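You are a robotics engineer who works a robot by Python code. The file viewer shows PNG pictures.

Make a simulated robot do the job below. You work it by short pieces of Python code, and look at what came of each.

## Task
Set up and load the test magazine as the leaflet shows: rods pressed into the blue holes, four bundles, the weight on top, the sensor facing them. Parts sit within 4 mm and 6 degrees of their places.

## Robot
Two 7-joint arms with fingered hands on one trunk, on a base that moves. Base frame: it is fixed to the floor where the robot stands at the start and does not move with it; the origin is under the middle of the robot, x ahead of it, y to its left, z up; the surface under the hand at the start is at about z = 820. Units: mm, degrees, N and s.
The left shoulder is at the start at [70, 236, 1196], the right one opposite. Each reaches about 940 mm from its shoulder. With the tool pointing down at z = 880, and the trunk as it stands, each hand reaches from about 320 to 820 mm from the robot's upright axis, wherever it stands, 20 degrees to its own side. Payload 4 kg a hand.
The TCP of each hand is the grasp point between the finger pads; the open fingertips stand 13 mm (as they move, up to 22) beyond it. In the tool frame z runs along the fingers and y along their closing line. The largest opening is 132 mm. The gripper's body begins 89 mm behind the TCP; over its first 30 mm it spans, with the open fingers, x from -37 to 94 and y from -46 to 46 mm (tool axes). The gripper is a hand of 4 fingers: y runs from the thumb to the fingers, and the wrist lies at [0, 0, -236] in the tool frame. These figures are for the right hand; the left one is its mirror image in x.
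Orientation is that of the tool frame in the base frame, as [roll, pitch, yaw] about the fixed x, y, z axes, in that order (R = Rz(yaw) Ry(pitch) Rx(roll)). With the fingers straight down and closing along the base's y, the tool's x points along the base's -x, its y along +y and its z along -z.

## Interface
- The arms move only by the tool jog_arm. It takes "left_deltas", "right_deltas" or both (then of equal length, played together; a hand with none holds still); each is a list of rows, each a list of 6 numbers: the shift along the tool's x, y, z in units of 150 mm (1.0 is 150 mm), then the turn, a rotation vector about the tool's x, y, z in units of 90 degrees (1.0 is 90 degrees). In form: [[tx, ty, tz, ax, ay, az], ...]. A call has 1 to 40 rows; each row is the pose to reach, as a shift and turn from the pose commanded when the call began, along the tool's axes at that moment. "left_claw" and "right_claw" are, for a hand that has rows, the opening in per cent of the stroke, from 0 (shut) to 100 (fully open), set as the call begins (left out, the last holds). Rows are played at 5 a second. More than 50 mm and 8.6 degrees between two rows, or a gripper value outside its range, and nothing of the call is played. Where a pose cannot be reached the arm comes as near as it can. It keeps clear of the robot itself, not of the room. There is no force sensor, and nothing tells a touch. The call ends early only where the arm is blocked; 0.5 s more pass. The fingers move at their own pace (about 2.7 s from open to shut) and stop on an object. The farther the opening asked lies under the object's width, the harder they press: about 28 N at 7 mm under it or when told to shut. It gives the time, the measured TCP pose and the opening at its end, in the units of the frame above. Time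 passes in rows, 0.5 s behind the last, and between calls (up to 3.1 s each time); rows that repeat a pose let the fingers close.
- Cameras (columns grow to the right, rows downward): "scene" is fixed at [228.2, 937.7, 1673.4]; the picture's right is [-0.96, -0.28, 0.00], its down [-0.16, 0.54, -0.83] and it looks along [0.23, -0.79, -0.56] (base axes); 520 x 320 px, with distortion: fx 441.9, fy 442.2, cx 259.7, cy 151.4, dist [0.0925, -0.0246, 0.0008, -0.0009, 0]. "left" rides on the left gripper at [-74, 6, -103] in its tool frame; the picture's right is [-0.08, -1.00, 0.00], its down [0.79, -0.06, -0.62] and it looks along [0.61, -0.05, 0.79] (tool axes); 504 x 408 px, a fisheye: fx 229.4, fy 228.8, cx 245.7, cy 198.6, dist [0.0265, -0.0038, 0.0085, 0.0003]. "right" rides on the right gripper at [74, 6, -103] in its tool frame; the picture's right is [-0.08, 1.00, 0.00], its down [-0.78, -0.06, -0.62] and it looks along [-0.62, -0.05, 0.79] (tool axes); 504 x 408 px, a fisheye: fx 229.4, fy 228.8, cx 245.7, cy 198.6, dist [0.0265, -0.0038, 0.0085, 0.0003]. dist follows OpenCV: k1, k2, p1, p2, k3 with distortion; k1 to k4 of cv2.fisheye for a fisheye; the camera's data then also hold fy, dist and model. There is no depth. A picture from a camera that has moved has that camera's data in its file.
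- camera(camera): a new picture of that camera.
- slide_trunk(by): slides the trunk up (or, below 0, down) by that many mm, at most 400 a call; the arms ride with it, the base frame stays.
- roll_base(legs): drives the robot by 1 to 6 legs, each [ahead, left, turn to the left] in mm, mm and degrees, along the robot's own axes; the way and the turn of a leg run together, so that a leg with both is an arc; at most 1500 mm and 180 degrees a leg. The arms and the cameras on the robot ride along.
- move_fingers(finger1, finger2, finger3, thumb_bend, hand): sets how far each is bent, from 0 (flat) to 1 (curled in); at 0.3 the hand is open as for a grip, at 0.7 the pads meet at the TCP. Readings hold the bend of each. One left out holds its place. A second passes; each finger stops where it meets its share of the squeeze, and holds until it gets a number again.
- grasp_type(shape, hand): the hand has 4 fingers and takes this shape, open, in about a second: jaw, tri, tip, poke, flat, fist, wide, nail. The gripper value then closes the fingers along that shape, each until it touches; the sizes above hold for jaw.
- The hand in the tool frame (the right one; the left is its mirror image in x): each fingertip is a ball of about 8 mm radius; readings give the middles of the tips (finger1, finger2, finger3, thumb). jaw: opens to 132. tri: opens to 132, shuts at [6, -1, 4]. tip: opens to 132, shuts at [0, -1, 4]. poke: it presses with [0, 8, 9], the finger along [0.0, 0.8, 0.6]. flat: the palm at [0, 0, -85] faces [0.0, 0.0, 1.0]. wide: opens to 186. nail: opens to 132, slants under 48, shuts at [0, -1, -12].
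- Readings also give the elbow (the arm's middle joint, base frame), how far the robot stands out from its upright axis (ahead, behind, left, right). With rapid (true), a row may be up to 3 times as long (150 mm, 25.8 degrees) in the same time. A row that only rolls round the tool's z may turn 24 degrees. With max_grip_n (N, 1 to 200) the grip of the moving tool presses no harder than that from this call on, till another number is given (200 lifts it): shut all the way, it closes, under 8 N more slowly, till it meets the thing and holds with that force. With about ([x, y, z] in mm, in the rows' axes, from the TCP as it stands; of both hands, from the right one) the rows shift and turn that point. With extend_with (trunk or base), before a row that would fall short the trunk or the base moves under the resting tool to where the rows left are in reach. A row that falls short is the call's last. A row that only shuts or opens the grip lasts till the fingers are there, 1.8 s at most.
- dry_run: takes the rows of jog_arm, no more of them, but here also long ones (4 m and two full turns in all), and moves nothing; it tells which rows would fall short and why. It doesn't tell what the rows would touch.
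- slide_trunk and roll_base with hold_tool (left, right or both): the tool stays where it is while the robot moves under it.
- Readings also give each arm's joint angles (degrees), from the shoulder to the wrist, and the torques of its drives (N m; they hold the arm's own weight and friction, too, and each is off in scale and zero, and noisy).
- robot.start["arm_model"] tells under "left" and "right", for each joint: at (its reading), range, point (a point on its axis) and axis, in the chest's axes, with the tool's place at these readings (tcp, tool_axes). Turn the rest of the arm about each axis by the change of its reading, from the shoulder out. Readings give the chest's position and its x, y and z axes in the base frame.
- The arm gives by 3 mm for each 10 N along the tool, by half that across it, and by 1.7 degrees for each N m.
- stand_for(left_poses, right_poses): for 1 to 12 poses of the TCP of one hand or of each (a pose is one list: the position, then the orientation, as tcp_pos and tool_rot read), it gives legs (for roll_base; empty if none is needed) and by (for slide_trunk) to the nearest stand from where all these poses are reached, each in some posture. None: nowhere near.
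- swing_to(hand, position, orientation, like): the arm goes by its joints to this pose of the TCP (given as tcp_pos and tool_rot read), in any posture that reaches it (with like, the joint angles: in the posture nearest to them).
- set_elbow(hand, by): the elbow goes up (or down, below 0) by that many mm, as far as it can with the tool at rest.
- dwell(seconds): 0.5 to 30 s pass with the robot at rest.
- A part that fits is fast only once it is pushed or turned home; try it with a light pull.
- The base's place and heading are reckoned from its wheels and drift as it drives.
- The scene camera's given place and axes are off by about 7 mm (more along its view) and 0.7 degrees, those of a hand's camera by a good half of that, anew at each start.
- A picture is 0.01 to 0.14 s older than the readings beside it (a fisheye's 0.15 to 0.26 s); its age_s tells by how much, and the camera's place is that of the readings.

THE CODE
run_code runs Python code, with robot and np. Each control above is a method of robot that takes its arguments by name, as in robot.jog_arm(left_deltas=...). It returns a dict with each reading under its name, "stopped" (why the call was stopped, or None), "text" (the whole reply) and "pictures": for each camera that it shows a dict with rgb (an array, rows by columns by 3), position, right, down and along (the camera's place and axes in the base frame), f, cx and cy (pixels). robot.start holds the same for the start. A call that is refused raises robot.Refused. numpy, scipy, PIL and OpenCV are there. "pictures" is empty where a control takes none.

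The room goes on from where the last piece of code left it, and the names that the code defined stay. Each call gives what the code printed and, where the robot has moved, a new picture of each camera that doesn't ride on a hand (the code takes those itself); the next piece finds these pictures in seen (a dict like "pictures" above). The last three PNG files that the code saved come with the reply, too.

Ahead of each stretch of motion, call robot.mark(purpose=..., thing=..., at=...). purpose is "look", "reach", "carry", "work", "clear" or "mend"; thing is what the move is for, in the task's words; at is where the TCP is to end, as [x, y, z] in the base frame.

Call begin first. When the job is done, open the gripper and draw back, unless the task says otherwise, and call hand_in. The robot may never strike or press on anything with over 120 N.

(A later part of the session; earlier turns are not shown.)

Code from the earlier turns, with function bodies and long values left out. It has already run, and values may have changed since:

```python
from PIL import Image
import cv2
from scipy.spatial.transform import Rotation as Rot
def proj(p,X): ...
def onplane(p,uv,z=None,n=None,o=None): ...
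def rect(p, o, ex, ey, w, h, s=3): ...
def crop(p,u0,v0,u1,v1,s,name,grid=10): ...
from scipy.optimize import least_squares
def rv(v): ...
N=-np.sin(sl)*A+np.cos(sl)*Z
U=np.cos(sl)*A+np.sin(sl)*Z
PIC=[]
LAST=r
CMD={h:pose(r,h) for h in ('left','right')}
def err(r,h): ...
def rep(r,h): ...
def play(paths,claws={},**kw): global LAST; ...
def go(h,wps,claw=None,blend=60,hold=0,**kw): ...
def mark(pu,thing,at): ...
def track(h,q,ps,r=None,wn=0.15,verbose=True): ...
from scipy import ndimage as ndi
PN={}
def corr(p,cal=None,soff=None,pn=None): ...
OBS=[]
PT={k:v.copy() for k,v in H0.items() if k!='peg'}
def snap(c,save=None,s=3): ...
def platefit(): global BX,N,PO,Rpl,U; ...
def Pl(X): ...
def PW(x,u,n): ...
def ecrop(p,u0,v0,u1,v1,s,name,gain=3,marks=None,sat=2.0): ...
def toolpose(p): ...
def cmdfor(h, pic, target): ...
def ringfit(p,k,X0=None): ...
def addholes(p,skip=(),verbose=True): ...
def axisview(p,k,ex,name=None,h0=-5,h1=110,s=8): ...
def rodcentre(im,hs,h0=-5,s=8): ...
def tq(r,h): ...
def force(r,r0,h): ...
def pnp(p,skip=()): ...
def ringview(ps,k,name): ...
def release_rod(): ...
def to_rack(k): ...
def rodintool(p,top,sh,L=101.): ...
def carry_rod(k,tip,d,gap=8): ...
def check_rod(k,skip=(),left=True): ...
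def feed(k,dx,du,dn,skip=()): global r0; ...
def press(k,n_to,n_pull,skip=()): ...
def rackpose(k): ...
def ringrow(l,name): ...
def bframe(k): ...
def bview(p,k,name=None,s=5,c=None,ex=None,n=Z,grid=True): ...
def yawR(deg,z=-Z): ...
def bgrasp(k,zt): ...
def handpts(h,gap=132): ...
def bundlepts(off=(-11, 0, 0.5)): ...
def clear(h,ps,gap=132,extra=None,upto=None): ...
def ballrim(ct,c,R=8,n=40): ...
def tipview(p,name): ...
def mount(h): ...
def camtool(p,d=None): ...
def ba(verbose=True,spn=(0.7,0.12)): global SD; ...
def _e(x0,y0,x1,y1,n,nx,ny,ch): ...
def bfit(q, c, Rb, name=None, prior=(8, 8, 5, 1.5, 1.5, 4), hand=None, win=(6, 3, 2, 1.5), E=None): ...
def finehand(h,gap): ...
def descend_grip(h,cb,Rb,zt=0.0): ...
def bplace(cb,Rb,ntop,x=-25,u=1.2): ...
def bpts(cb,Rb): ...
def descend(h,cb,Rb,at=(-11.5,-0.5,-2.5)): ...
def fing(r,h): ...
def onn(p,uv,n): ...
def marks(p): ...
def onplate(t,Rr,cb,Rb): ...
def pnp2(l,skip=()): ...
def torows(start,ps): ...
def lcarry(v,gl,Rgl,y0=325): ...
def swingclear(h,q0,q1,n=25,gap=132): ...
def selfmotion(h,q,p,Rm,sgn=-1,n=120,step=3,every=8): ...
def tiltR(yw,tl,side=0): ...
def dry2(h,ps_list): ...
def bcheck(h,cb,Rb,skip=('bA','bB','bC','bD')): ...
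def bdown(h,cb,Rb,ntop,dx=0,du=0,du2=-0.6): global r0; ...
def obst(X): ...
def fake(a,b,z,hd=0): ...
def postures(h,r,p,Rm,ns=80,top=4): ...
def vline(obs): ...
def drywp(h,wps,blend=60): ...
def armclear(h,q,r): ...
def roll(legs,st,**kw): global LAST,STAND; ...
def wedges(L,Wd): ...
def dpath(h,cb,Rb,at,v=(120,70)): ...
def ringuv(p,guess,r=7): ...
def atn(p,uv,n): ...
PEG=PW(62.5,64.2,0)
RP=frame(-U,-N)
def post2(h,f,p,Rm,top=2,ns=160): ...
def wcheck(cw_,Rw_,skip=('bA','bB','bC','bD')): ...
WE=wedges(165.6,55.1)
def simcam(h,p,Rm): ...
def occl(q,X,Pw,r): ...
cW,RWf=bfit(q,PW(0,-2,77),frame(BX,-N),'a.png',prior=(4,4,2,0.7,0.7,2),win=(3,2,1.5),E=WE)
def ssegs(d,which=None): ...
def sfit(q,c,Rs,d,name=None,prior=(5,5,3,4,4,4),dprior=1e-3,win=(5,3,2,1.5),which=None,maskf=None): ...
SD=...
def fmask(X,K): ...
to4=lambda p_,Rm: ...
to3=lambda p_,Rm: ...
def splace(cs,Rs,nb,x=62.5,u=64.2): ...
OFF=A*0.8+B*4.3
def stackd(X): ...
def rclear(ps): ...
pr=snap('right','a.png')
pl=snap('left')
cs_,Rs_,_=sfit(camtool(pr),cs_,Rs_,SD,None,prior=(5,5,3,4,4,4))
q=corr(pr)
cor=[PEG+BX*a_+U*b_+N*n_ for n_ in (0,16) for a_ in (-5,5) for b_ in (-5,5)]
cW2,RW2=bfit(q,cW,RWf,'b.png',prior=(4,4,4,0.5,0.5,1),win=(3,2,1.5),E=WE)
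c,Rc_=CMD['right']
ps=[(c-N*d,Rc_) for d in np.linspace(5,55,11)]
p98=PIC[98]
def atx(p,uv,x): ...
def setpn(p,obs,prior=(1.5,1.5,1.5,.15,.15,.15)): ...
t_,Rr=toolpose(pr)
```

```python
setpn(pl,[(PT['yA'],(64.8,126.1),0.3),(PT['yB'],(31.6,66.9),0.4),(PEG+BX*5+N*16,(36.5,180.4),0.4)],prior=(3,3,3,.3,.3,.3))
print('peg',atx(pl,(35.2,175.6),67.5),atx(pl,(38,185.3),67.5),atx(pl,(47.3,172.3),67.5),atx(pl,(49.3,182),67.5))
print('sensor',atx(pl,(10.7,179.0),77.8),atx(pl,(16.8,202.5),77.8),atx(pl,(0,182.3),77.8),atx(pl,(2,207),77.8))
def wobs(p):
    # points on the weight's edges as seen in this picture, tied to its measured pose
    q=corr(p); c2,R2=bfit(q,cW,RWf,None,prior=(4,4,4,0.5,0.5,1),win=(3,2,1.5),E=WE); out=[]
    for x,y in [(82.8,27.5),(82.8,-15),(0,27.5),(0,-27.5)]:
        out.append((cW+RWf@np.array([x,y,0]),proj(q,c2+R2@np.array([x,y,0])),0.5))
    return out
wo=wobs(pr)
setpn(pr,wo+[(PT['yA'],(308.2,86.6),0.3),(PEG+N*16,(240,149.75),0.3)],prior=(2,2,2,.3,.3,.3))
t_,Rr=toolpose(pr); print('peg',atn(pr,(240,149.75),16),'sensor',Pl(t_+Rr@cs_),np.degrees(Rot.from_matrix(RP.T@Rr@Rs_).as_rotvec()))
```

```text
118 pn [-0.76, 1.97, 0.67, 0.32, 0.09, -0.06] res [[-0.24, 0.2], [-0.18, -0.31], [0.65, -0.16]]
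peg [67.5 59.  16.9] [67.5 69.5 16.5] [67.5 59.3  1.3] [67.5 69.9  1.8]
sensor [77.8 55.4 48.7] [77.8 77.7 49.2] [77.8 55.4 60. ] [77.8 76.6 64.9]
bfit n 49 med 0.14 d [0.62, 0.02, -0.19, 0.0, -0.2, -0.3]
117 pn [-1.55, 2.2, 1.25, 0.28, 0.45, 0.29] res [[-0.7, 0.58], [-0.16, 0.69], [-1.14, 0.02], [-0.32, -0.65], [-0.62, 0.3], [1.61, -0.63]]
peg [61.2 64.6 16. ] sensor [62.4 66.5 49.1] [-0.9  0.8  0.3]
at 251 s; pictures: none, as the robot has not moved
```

```python
def scheck(show=True):
    global cs_,Rs_
    p=snap('right'); addholes(p,('bA','bB','bC','bD'),verbose=False); ob=[(PT[o[1]],o[2],0.3) for o in OBS if o[0]==p['id']]
    if ob: setpn(p,ob,prior=(2,2,2,.15,.15,.15))
    setpn(p,wobs(p)+ob,prior=(2,2,2,.2,.2,.2))
    cs_,Rs_,_=sfit(camtool(p),cs_,Rs_,SD,None,prior=(2,2,1,2,2,2),win=(3,2,1.5))
    t_,Rr=toolpose(p); print(p['id'],'sensor',Pl(t_+Rr@cs_),np.degrees(Rot.from_matrix(RP.T@Rr@Rs_).as_rotvec()),'tool',Pl(t_),'cmd',Pl(CMD['right'][0]-OFF))
    l=snap('left'); PN[l['id']]=PN[118].copy()
    if show:
        crop(p,120,60,360,250,5,'a.png'); ecrop(l,0,160,66,215,16,'b.png',gain=2,sat=1)
    return p,l
setpn(pr,wo+[(PT['yA'],(308.2,86.6),0.3)],prior=(2,2,2,.2,.2,.2)); t_,Rr=toolpose(pr); PEGR=atn(pr,(240,149.75),16); print('peg',PEGR,'sensor',Pl(t_+Rr@cs_),'tool',Pl(t_),'cmd',Pl(CMD['right'][0]-OFF))
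c,Rc_=CMD['right']; c1=c-BX*1.4-U*2.0
r=go('right',[(c1-N*12,Rc_,45,5),(c1-N*29,Rc_,40)],hold=2); rH=r; fing(r,'right')
```

```text
117 pn [-1.02, 2.01, 1.07, 0.09, 0.06, 0.25] res [[-0.32, 0.32], [-0.09, 0.4], [-0.3, -0.11], [0.18, -0.21], [0.26, -0.22]]
peg [60.5 64.9 16. ] sensor [61.9 66.6 49.4] tool [60.7 66.3 76.4] cmd [61.3 64.1 76.4]
right stop None t 252.7 T [393.4 105.9 994.9] err(tool) [ 0.6 -0.8  0.6] [0.11, -0.08, -0.18] gap 23.6 q [  88  -19 -124   95  -74  -41  121] chz 1433.0
[[23.4, 84.9, 1.2], [-0.1, 19.2, 4.0], [-23.9, 77.3, 4.0], [0.0, -19.0, 3.0]] [0.18, 0.64, 0.26, 0.63] [16.33, -0.2, 6.41, 0.39, -0.45, -0.65, 0.07]
at 253 s; pictures: scene
```

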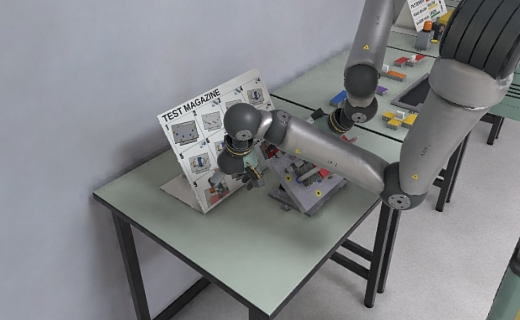

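```python
pr,pl=scheck()
```

```text
bfit n 30 med 0.11 d [1.49, -1.75, -1.08, 0.03, -0.18, -0.3]
119 pn [-1.31, 1.1, 2.05, -0.04, -0.11, 0.23] res [[-0.11, 0.24], [0.03, 0.08], [-0.09, -0.18], [0.06, -0.12]]
sfit n 78 med 0.19 {np.str_('back'): 0.02, np.str_('tl'): 0.03, np.str_('tr'): 0.08, np.str_('fl'): -0.1, np.str_('fr'): -0.17, np.str_('pl'): 0.13, np.str_('pr'): 0.03, np.str_('pt'): 0.0, np.str_('pb'): -0.06}
c [-0.26, 0.37, 26.97] ang [1.29, 0.69, -0.04] dims [21.4, 27.58, 33.9, 19.99, 6.15, 29.65]
119 sensor [58.7 64.2 19.6] [-0.4  0.4  0.4] tool [57.5 63.8 46.6] cmd [59.9 62.1 47.4]
at 253 s; pictures: a.png, b.png
```

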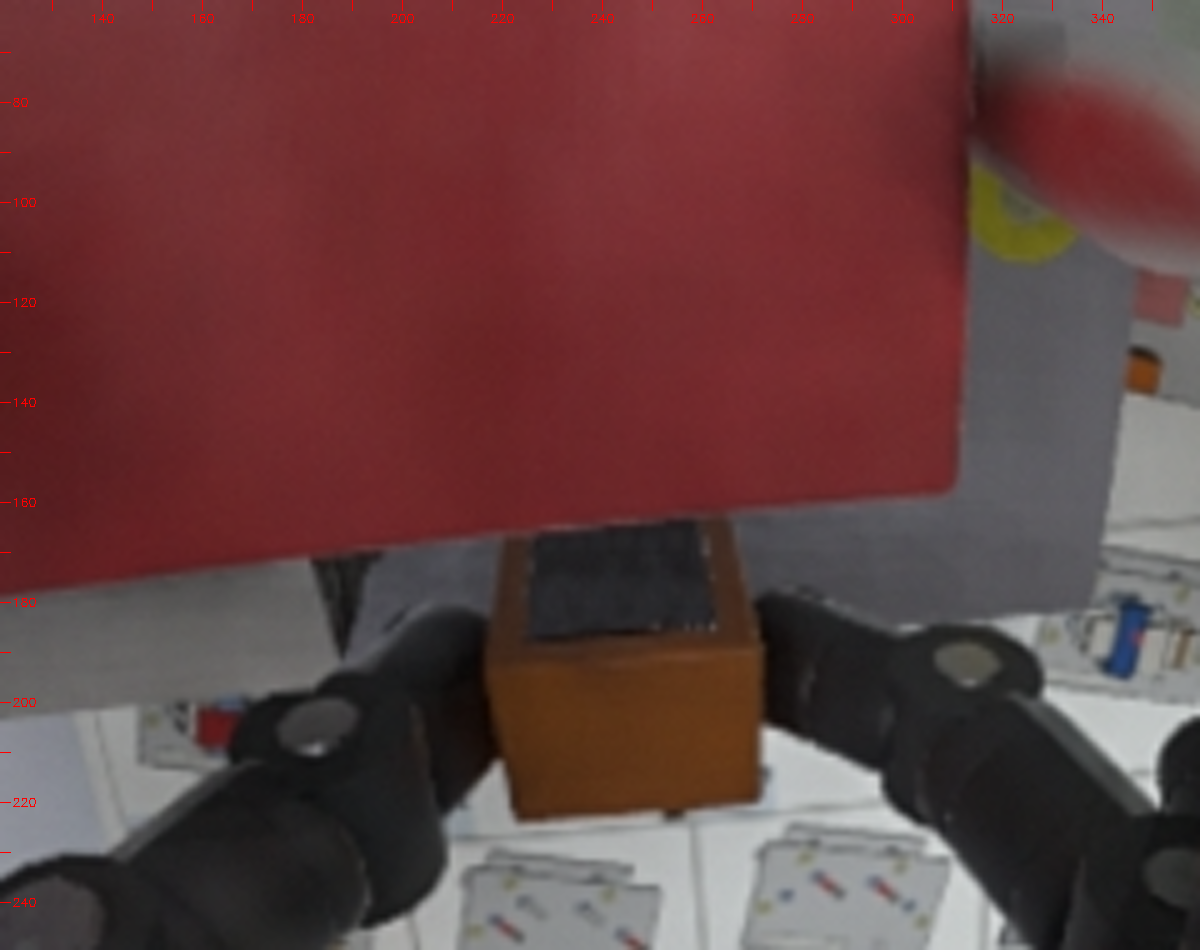

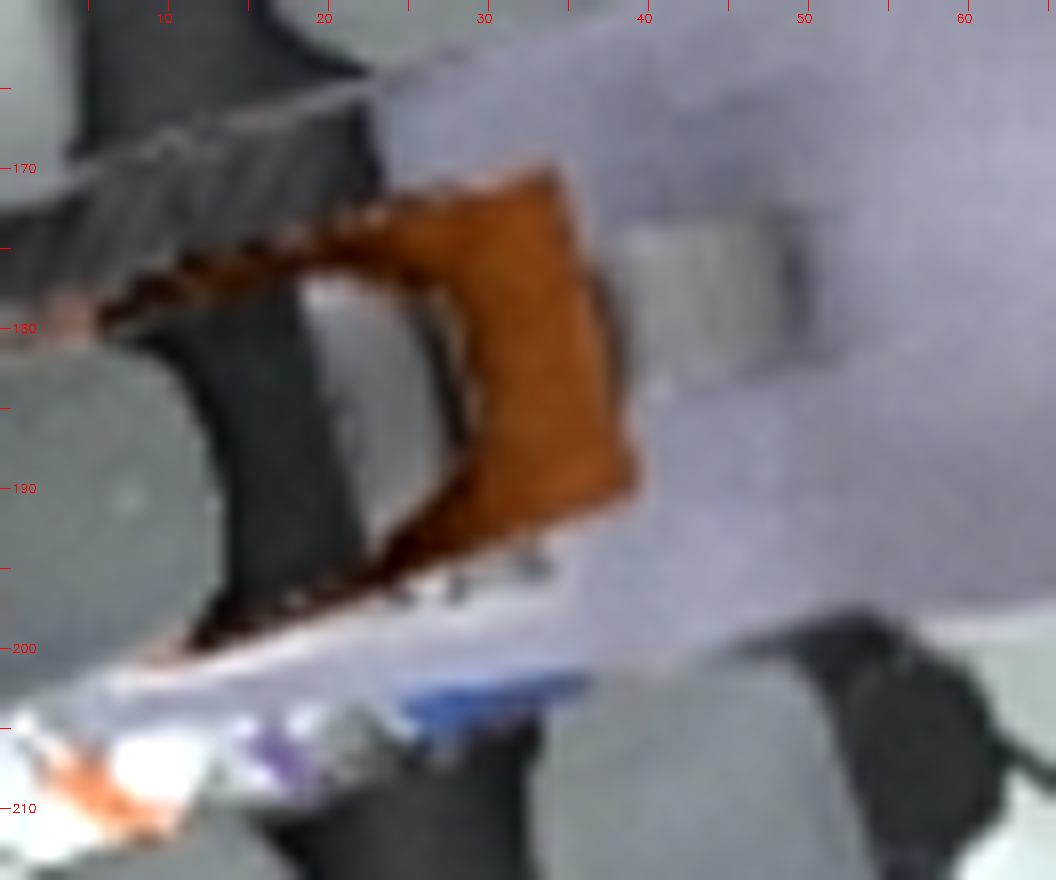

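```python
def edge_at(p,P0,dirn,nrm,chan,half=4,ts=np.linspace(-1,1,9)):
    q=corr(p); im=p['rgb'].astype(float); ch={'g':im[...,1]-im[...,2],'l':im.mean(2),'r':im[...,0]-im[...,2]}[chan]; ss=np.arange(-half,half+.01,0.1); pr_=0
    for t in ts:
        uv=proj(q,P0+dirn*t+nrm*ss[:,None]); pr_=pr_+ndi.map_coordinates(ch,[uv[:,1],uv[:,0]],order=3)
    g=abs(np.gradient(ndi.gaussian_filter1d(pr_,4))); return round(float(ss[8+np.argmax(g[8:-8])]),2)
for p_ in (PIC[117],pr):
    print(p_['id'],'left edge',edge_at(p_,PW(140,35,0),U*8,BX,'l',6),edge_at(p_,PW(140,60,0),U*10,BX,'l',6),'top edge',edge_at(p_,PW(125,85,0),BX*8,U,'l',6),
          'weight end',edge_at(p_,PW(83,15,78.6),U*6,BX,'r'),'weight edge',edge_at(p_,PW(74,24.7,78.6),BX*5,U,'r'),Pl(corr(p_)['position']))
print('left cam',atx(pl,(34.2,169.8),75.5),atx(pl,(39.8,189.8),75.5),'peg',atx(pl,(47.7,172.6),67.5),atx(pl,(49.3,182),67.5))
print(ringfit(pl,'yA'))
ims=[rect(corr(p_),PW(100,95,0),BX,-U,60,110,s=8) for p_ in (PIC[117],pr)]; Image.fromarray(np.hstack(ims)).save('a.png')
```

```text
117 left edge -5.2 -5.2 top edge 5.1 weight end 0.3 weight edge -0.4 [ 63.6 -10.3 176.7]
119 left edge 3.0 -5.2 top edge 5.2 weight end 0.3 weight edge -0.3 [ 61.  -13.  146.7]
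left cam [75.5 53.2 20.3] [75.5 74.1 19.7] peg [67.5 59.7  0.9] [67.5 70.   1.8]
(array([ 64.6, 126.1]), np.float64(9.414614365525475), np.int64(71), np.float64(0.22999284344179038))
at 253 s; pictures: a.png
```

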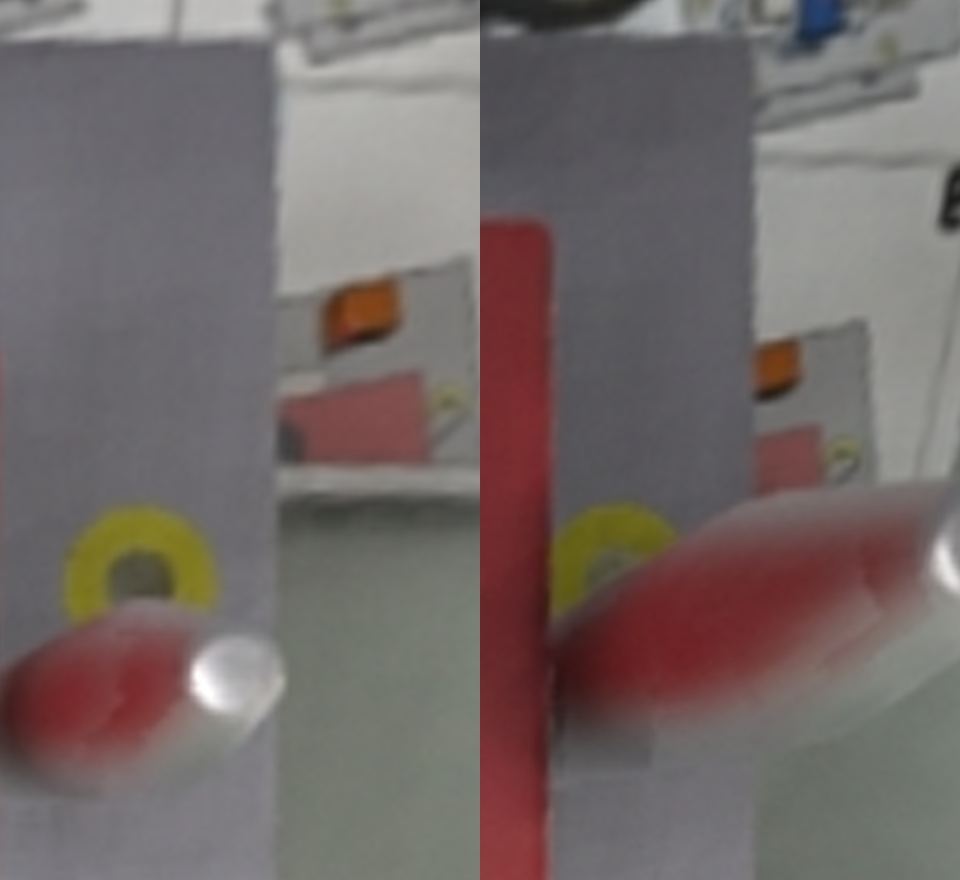

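```python
c,Rc_=CMD['right']; c1=c+BX*1.7+U*0.9-N*1.5
r=play({'right':[(c1,Rc_)]*2}); rH=r
pr,pl=scheck()
print(edge_at(pr,PW(135,60,0),U*10,BX,'l',4),edge_at(pr,PW(125,90,0),BX*8,U,'l',4))
```

```text
right stop None t 253.2 T [394.3 109.1 995.5] err(tool) [ 0.5  0.8 -0.8] [0.31, -0.08, -0.18] gap 23.6 q [  88  -19 -124   95  -74  -40  120] chz 1433.0
bfit n 30 med 0.14 d [2.75, 0.03, 0.79, -0.02, -0.21, -0.37]
121 pn [-2.62, 1.04, -0.42, -0.03, -0.16, 0.27] res [[-0.13, 0.31], [0.05, 0.06], [-0.12, -0.23], [0.03, -0.15]]
sfit n 79 med 0.18 {np.str_('back'): -0.11, np.str_('tl'): 0.13, np.str_('tr'): 0.21, np.str_('fl'): 0.04, np.str_('fr'): -0.03, np.str_('pl'): 0.11, np.str_('pr'): 0.07, np.str_('pt'): -0.04, np.str_('pb'): 0.04}
c [0.57, 0.45, 26.72] ang [1.23, 1.83, -0.19] dims [21.4, 27.58, 33.9, 19.99, 6.15, 29.65]
121 sensor [58.7 63.7 19.7] [-0.4  1.6  0.2] tool [57.5 64.1 46.4] cmd [61.6 63.  45.9]
-0.7 0.6
at 253 s; pictures: scene, a.png, b.png
```

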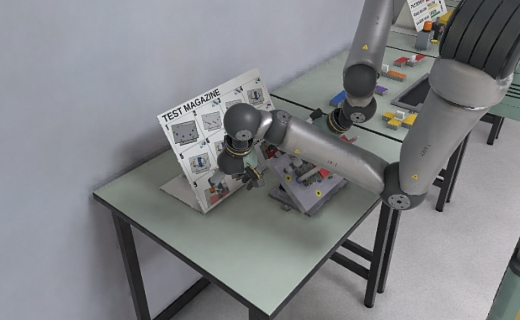

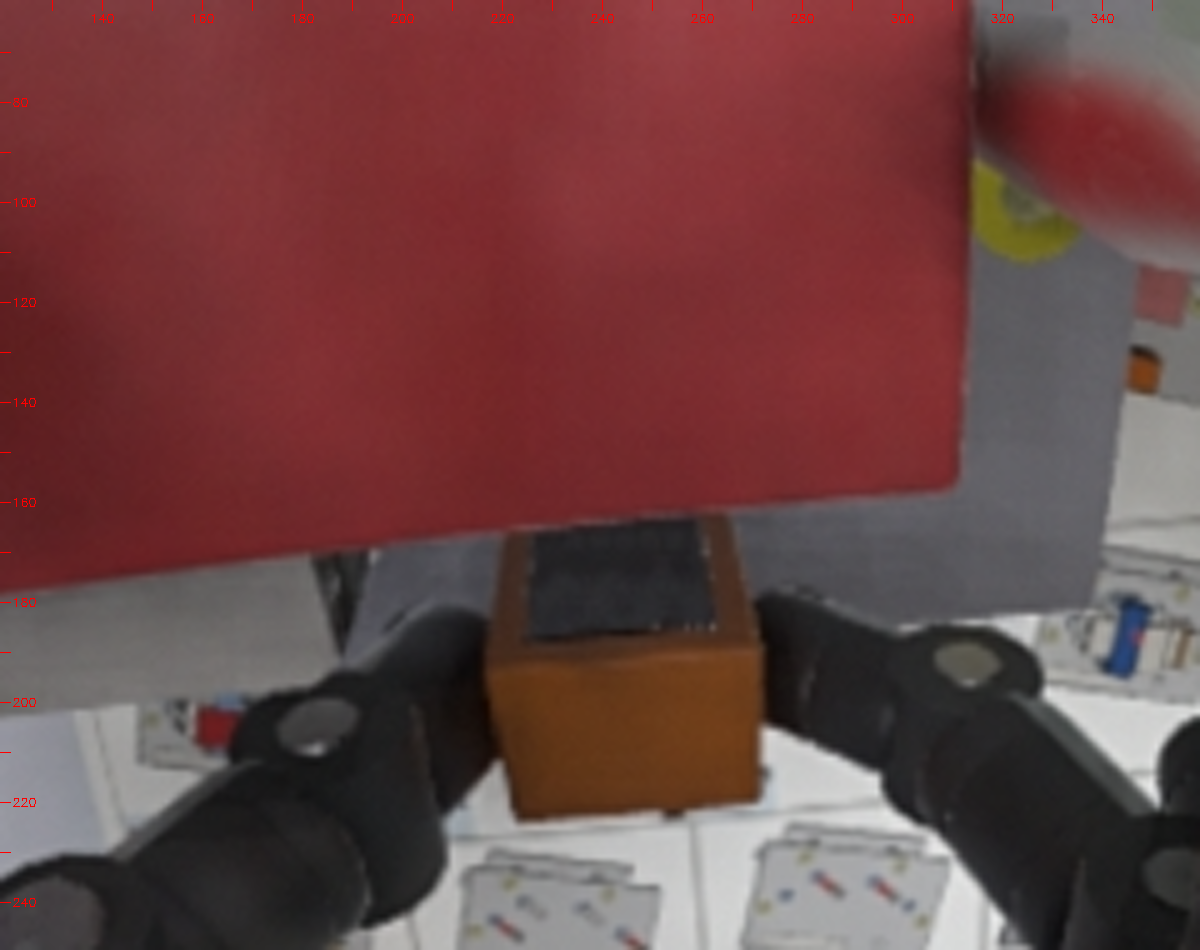

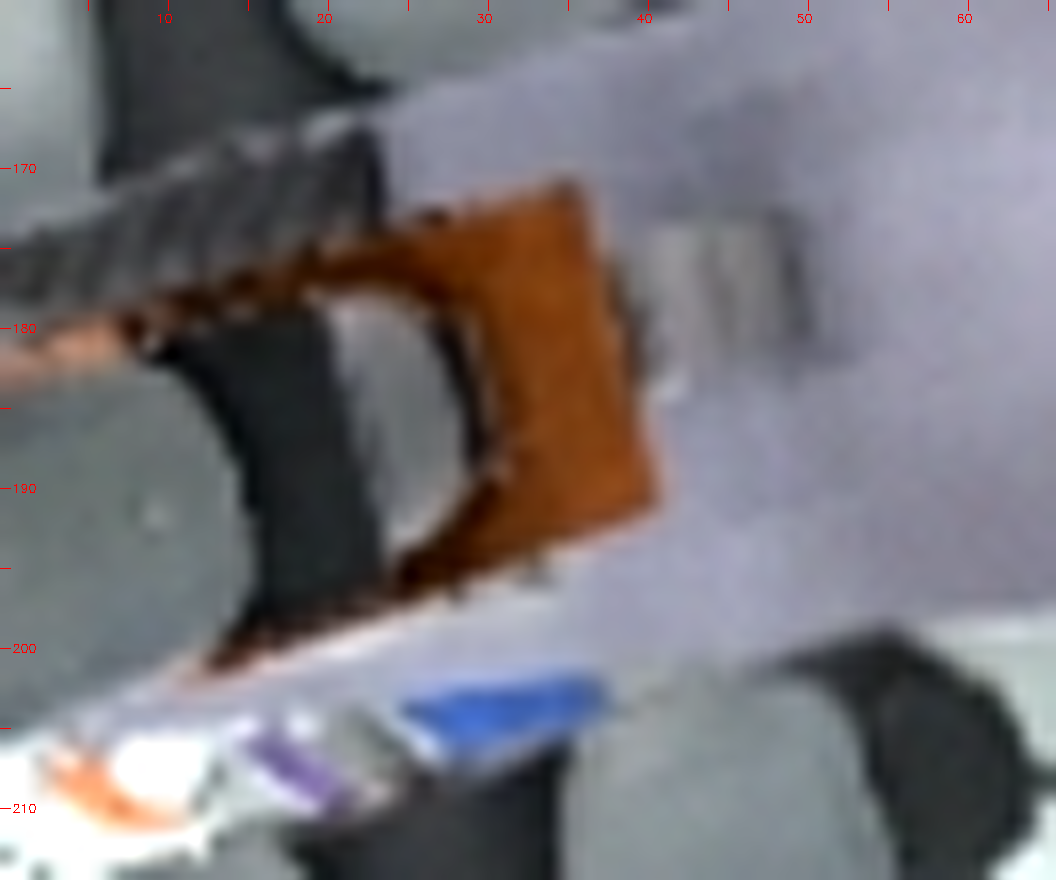

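```python
CS0=np.array([-0.1,0.35,26.8]); RS0=rv(np.radians([1.45,0.5,0.0])); cs_,Rs_=CS0.copy(),RS0.copy()
pr,pl=scheck(); t_,Rr=toolpose(pr); print('sensor (fixed grip)',Pl(t_+Rr@CS0),'peg',PEGR)
print(edge_at(pr,PW(135,60,0),U*10,BX,'l',4),edge_at(pr,PW(125,90,0),BX*8,U,'l',4),'ref',edge_at(PIC[117],PW(135,60,0),U*10,BX,'l',4),edge_at(PIC[117],PW(125,90,0),BX*8,U,'l',4))
print('left cam',atx(pl,(35.6,170.8),77),atx(pl,(41,191.2),77))
```

```text
bfit n 30 med 0.13 d [2.76, 0.03, 0.81, -0.02, -0.22, -0.36]
123 pn [-2.64, 1.04, -0.44, -0.02, -0.15, 0.26] res [[-0.13, 0.3], [0.05, 0.05], [-0.11, -0.24], [0.02, -0.14]]
sfit n 79 med 0.2 {np.str_('back'): -0.07, np.str_('tl'): 0.09, np.str_('tr'): 0.11, np.str_('fl'): 0.03, np.str_('fr'): 0.03, np.str_('pl'): 0.08, np.str_('pr'): 0.11, np.str_('pt'): -0.05, np.str_('pb'): 0.02}
c [0.47, 0.41, 26.83] ang [1.29, 1.83, -0.12] dims [21.4, 27.58, 33.9, 19.99, 6.15, 29.65]
123 sensor [58.7 63.7 19.6] [-0.3  1.6  0.3] tool [57.5 64.1 46.4] cmd [61.6 63.  45.9]
sensor (fixed grip) [58.6 64.3 19.6] peg [60.5 64.9 16. ]
-0.7 0.6 ref -0.3 0.2
left cam [77.  54.6 19.5] [77.  75.7 19.3]
at 253 s; pictures: a.png, b.png
```

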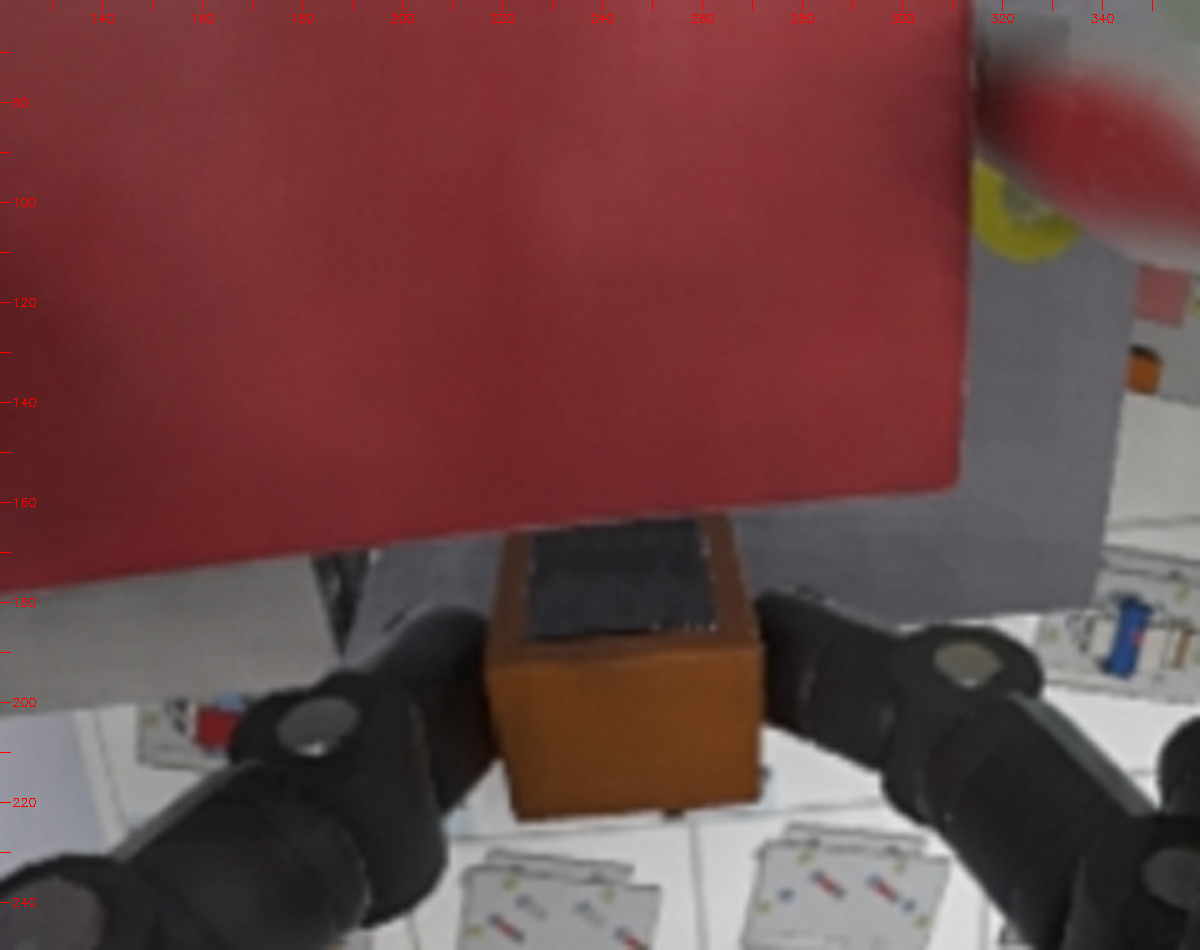

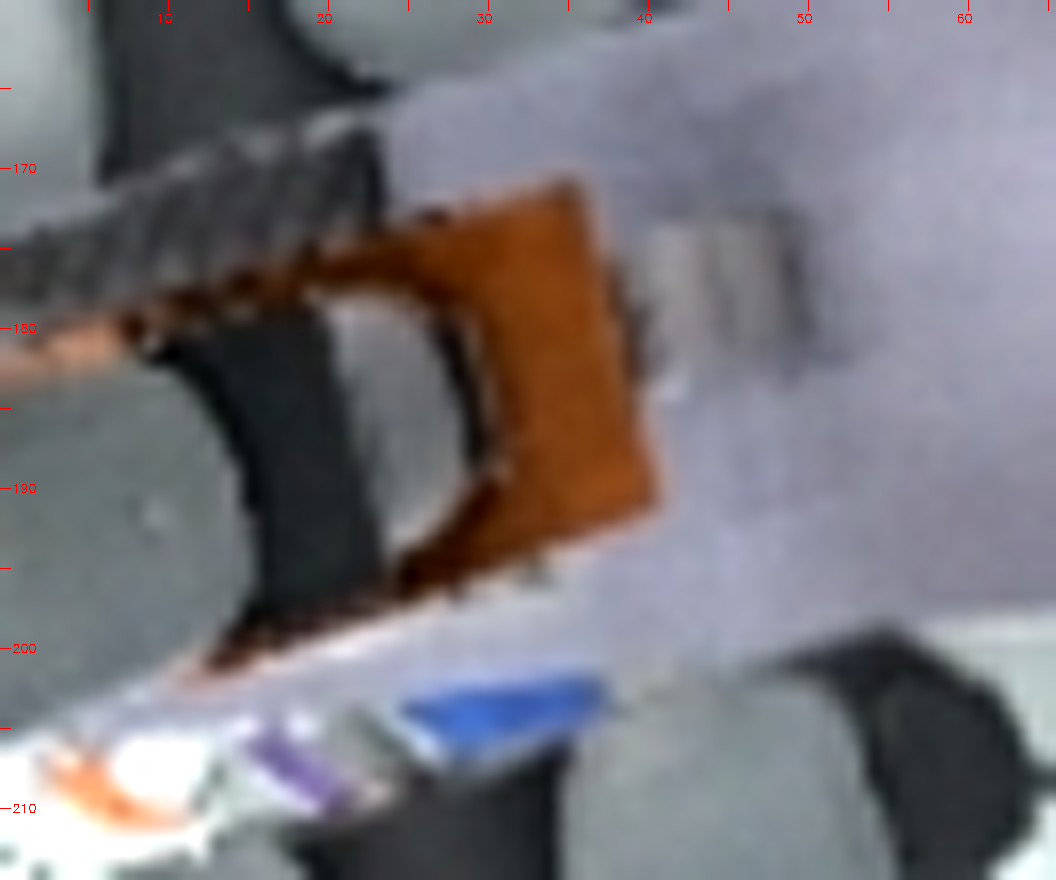

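```python
print(pr.get('age_s'),pl.get('age_s'))
def wait(s=0.5):
    global LAST
    r=robot.dwell(seconds=s); LAST=r; rep(r,'right'); return r
rH=wait()
cs_,Rs_=CS0.copy(),RS0.copy()
pr,pl=scheck(); t_,Rr=toolpose(pr); print('sensor (fixed grip)',Pl(t_+Rr@CS0),'peg',PEGR)
print(edge_at(pr,PW(135,60,0),U*10,BX,'l',4),edge_at(pr,PW(125,90,0),BX*8,U,'l',4))
```

```text
0.233 0.163
right stop None t 253.7 T [394.  109.3 995.5] err(tool) [ 0.7  1.  -0.9] [0.17, -0.08, -0.1] gap 23.6 q [  88  -19 -124   95  -74  -40  120] chz 1433.0
bfit n 30 med 0.22 d [1.43, -1.15, -0.06, 0.0, -0.04, -0.43]
125 pn [-1.25, 1.31, 1.03, -0.04, -0.19, 0.28] res [[-0.15, 0.17], [0.08, 0.2], [-0.14, -0.16], [0.01, -0.22]]
sfit n 79 med 0.31 {np.str_('back'): -0.55, np.str_('tl'): 0.17, np.str_('tr'): 0.19, np.str_('fl'): 0.28, np.str_('fr'): 0.07, np.str_('pl'): -0.11, np.str_('pr'): -0.2, np.str_('pt'): -0.14, np.str_('pb'): 0.38}
c [1.68, 0.49, 26.5] ang [1.0, 3.4, 0.05] dims [21.4, 27.58, 33.9, 19.99, 6.15, 29.65]
125 sensor [60.1 63.6 19.1] [-0.7  3.1  0.5] tool [58.8 65.2 45.6] cmd [61.6 63.  45.9]
sensor (fixed grip) [59.9 65.4 18.8] peg [60.5 64.9 16. ]
-0.8 0.8
at 254 s; pictures: scene, a.png, b.png
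```

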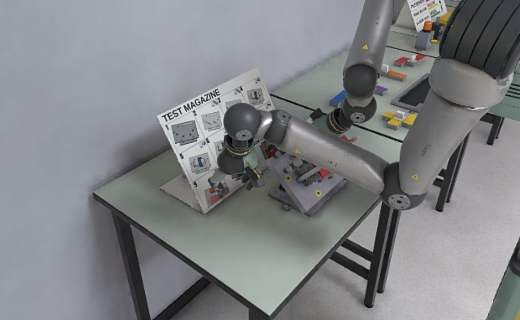

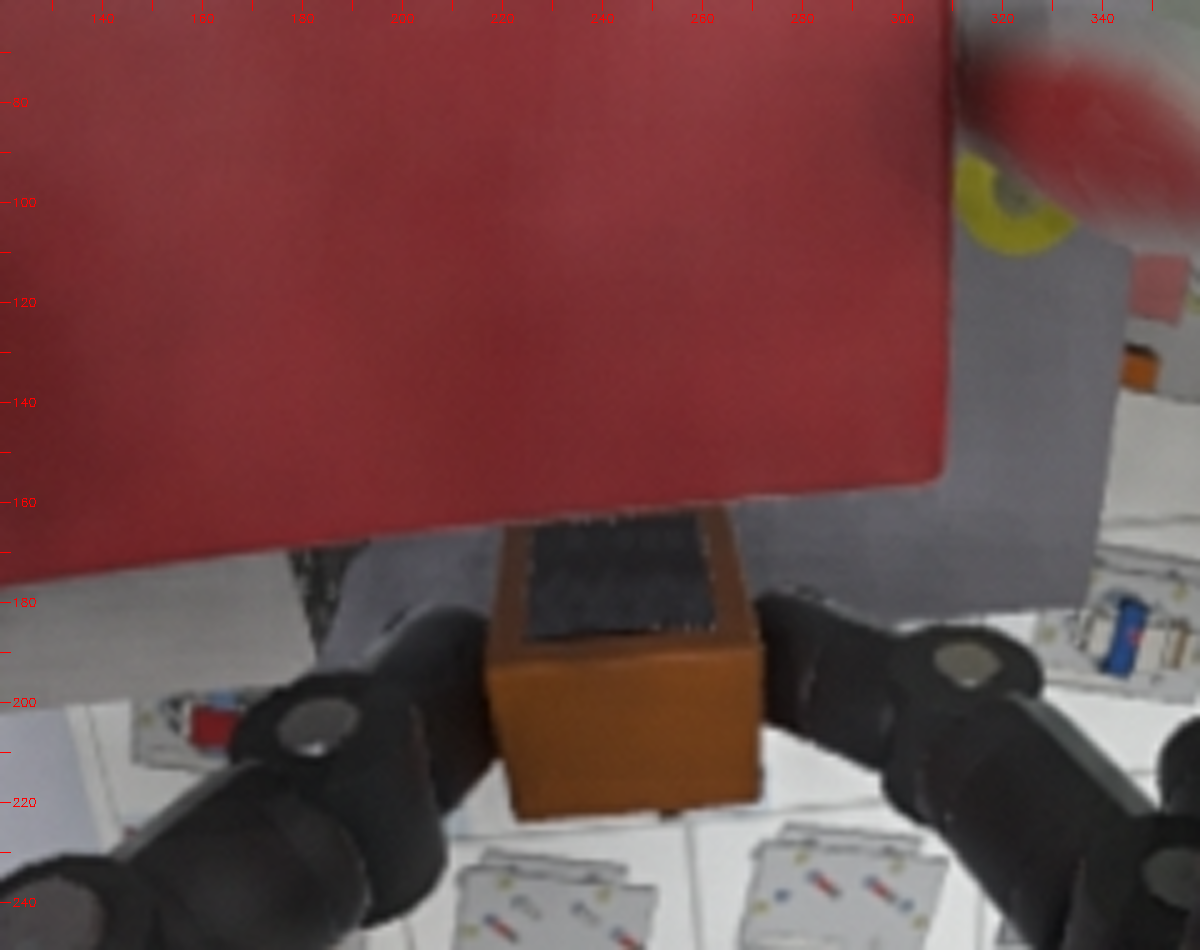

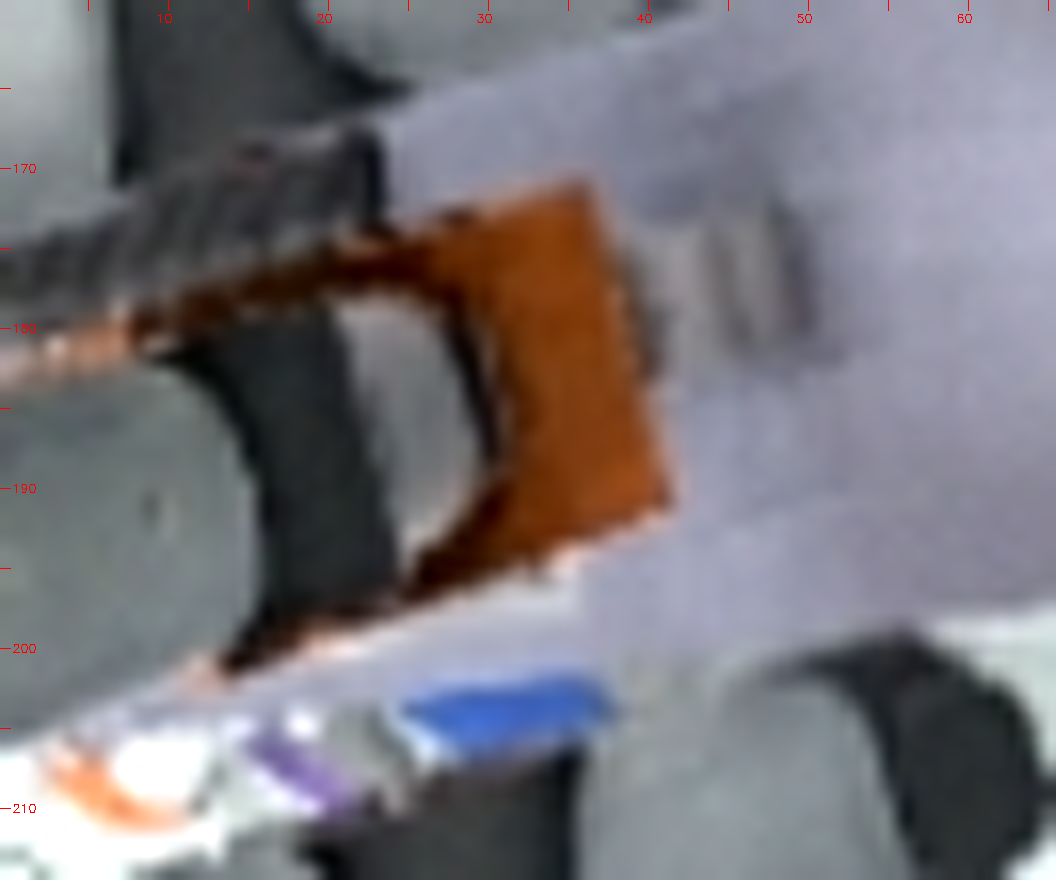

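```python
c,Rc_=CMD['right']; cH=c.copy(); c1=c-U*0.3
mark('work','sensor',c1-N*19)
r=play({'right':[(c1-N*d,Rc_) for d in (1.5,3.2,5,7)]+[(c1-N*7,Rc_)]}); r=wait(); print('F',force(r,rH,'right')); fing(r,'right')
cs_,Rs_=CS0.copy(),RS0.copy()
pr,pl=scheck(); t_,Rr=toolpose(pr); print('sensor (fixed grip)',Pl(t_+Rr@CS0),'peg',PEGR)
```

```text
right stop None t 254.9 T [399.3 107.8 990.6] err(tool) [-0.6 -0.5 -0.8] [0.21, 0.02, -0.18] gap 23.6 q [  86  -18 -123   93  -73  -42  118] chz 1435.1
right stop None t 255.4 T [399.3 108.2 990.7] err(tool) [-0.6 -0.1 -0.9] [0.24, 0.12, -0.02] gap 23.6 q [  86  -18 -123   93  -73  -42  118] chz 1435.0
F [-0.3  0.7  3.1]
[[23.4, 84.9, 1.2], [-0.1, 19.2, 4.0], [-23.9, 77.3, 4.0], [0.0, -19.0, 3.0]] [0.18, 0.64, 0.26, 0.63] [16.56, -1.27, 6.65, 0.18, -0.47, -0.75, 0.08]
bfit n 28 med 0.07 d [1.85, -2.88, -0.16, -0.07, -0.27, -0.28]
127 pn [-1.56, 2.63, 1.99, -0.03, -0.08, 0.24] res [[-0.14, 0.3], [0.06, 0.03], [-0.01, -0.27], [0.0, -0.06]]
sfit n 51 med 0.15 {np.str_('back'): -0.03, np.str_('tl'): 0.05, np.str_('tr'): 0.04, np.str_('fl'): -0.26, np.str_('fr'): -0.26, np.str_('pl'): -0.16, np.str_('pr'): -0.19, np.str_('pt'): -0.01}
c [0.12, 0.39, 26.87] ang [1.17, 1.4, 0.42] dims [21.4, 27.58, 33.9, 19.99, 6.15, 29.65]
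127 sensor [60.5 64.3 11.2] [-0.5  1.3  0.8] tool [59.3 64.3 38. ] cmd [61.6 62.7 38.9]
sensor (fixed grip) [60.5 64.5 11.3] peg [60.5 64.9 16. ]
at 255 s; pictures: scene, a.png, b.png
```

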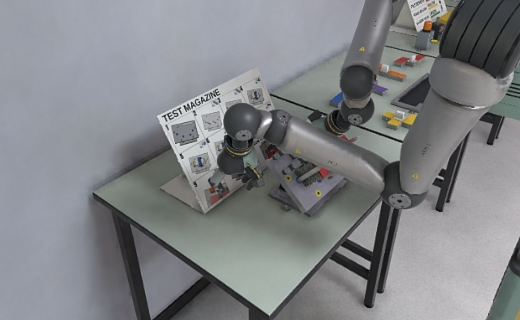

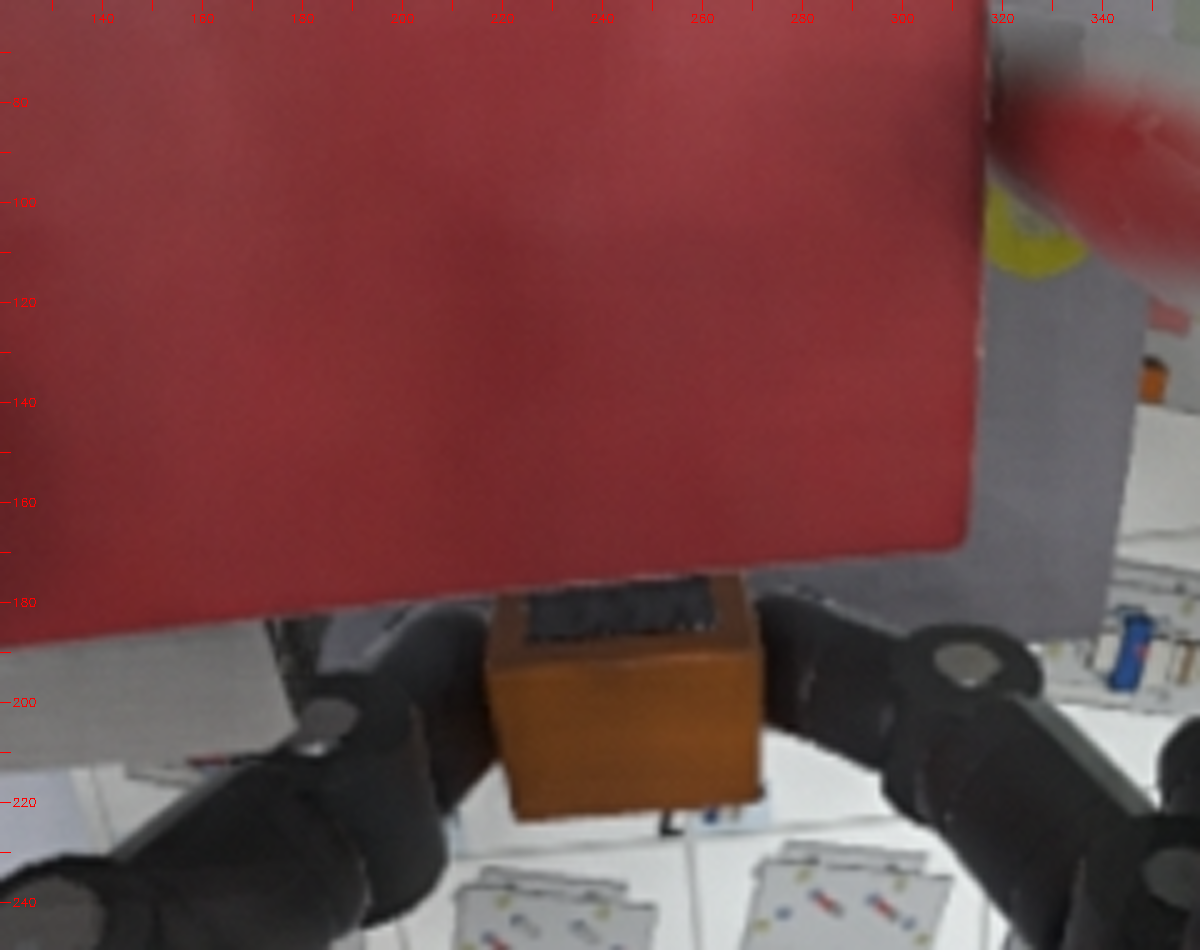

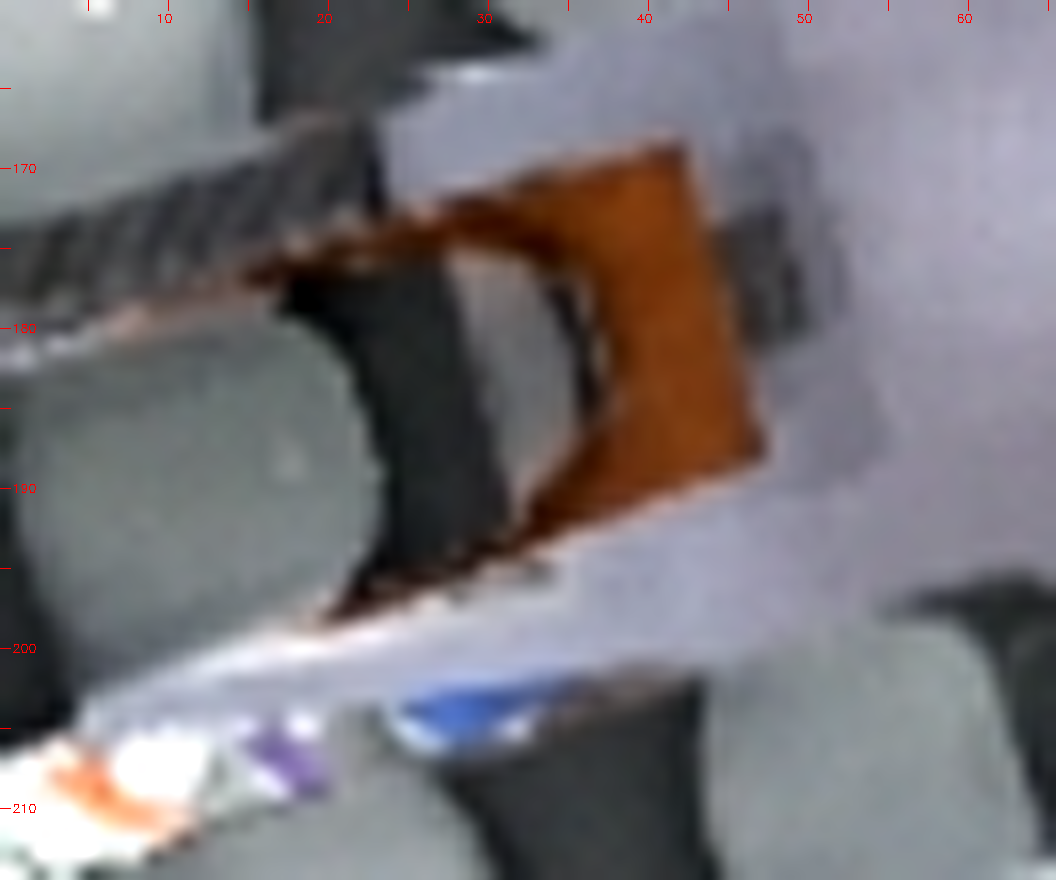

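```python
c,Rc_=CMD['right']
r=play({'right':[(c-N*d,Rc_) for d in (3,6,9,11.5,14,16,17.5)]}); r=wait(); print('F',force(r,rH,'right')); fing(r,'right')
cs_,Rs_=CS0.copy(),RS0.copy()
pr,pl=scheck(); t_,Rr=toolpose(pr); print('sensor (fixed grip)',Pl(t_+Rr@CS0),'peg',PEGR)
Image.fromarray(cv2.resize(pr['rgb'],None,fx=3,fy=3,interpolation=cv2.INTER_CUBIC)).save('a.png')
ecrop(pl,0,150,76,210,14,'b.png',gain=2,sat=1,marks=proj(corr(pl),np.array([PW(76.5,53.6,0),PW(76.5,75.6,0)])))
```

```text
right stop None t 256.9 T [407.2 108.3 980.6] err(tool) [-0.1  0.1 -5.6] [0.01, -0.08, -0.18] gap 23.8 q [  82  -15 -121   90  -72  -45  112] chz 1436.3
right stop None t 257.4 T [407.1 108.4 980.6] err(tool) [-0.1  0.2 -5.6] [0.01, -0.08, -0.18] gap 23.8 q [  82  -15 -121   90  -72  -45  112] chz 1436.2
F [ 1.2  0.5 -8. ]
[[23.4, 84.9, 1.2], [-0.1, 19.2, 4.0], [-23.9, 77.3, 4.0], [0.0, -19.0, 3.0]] [0.17, 0.64, 0.26, 0.63] [16.32, 0.63, 4.72, -2.01, -0.09, -0.58, 0.09]
bfit n 27 med 0.25 d [2.37, -0.32, 1.18, 0.1, -0.06, -0.41]
129 pn [-2.22, 1.5, -0.44, -0.07, -0.19, 0.3] res [[-0.1, 0.19], [0.02, 0.12], [-0.17, -0.08], [0.05, -0.22]]
sfit n 24 med 0.18 {np.str_('back'): -0.0, np.str_('tl'): -0.13, np.str_('tr'): -0.05}
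c [0.02, 0.16, 26.37] ang [1.65, 2.12, 0.77] dims [21.4, 27.58, 33.9, 19.99, 6.15, 29.65]
129 sensor [60.1 63.5  1. ] [-0.   1.9  1.3] tool [59.2 63.4 27.4] cmd [61.6 62.7 21.4]
sensor (fixed grip) [60.3 63.6  0.6] peg [60.5 64.9 16. ]
at 257 s; pictures: scene, a.png, b.png
```

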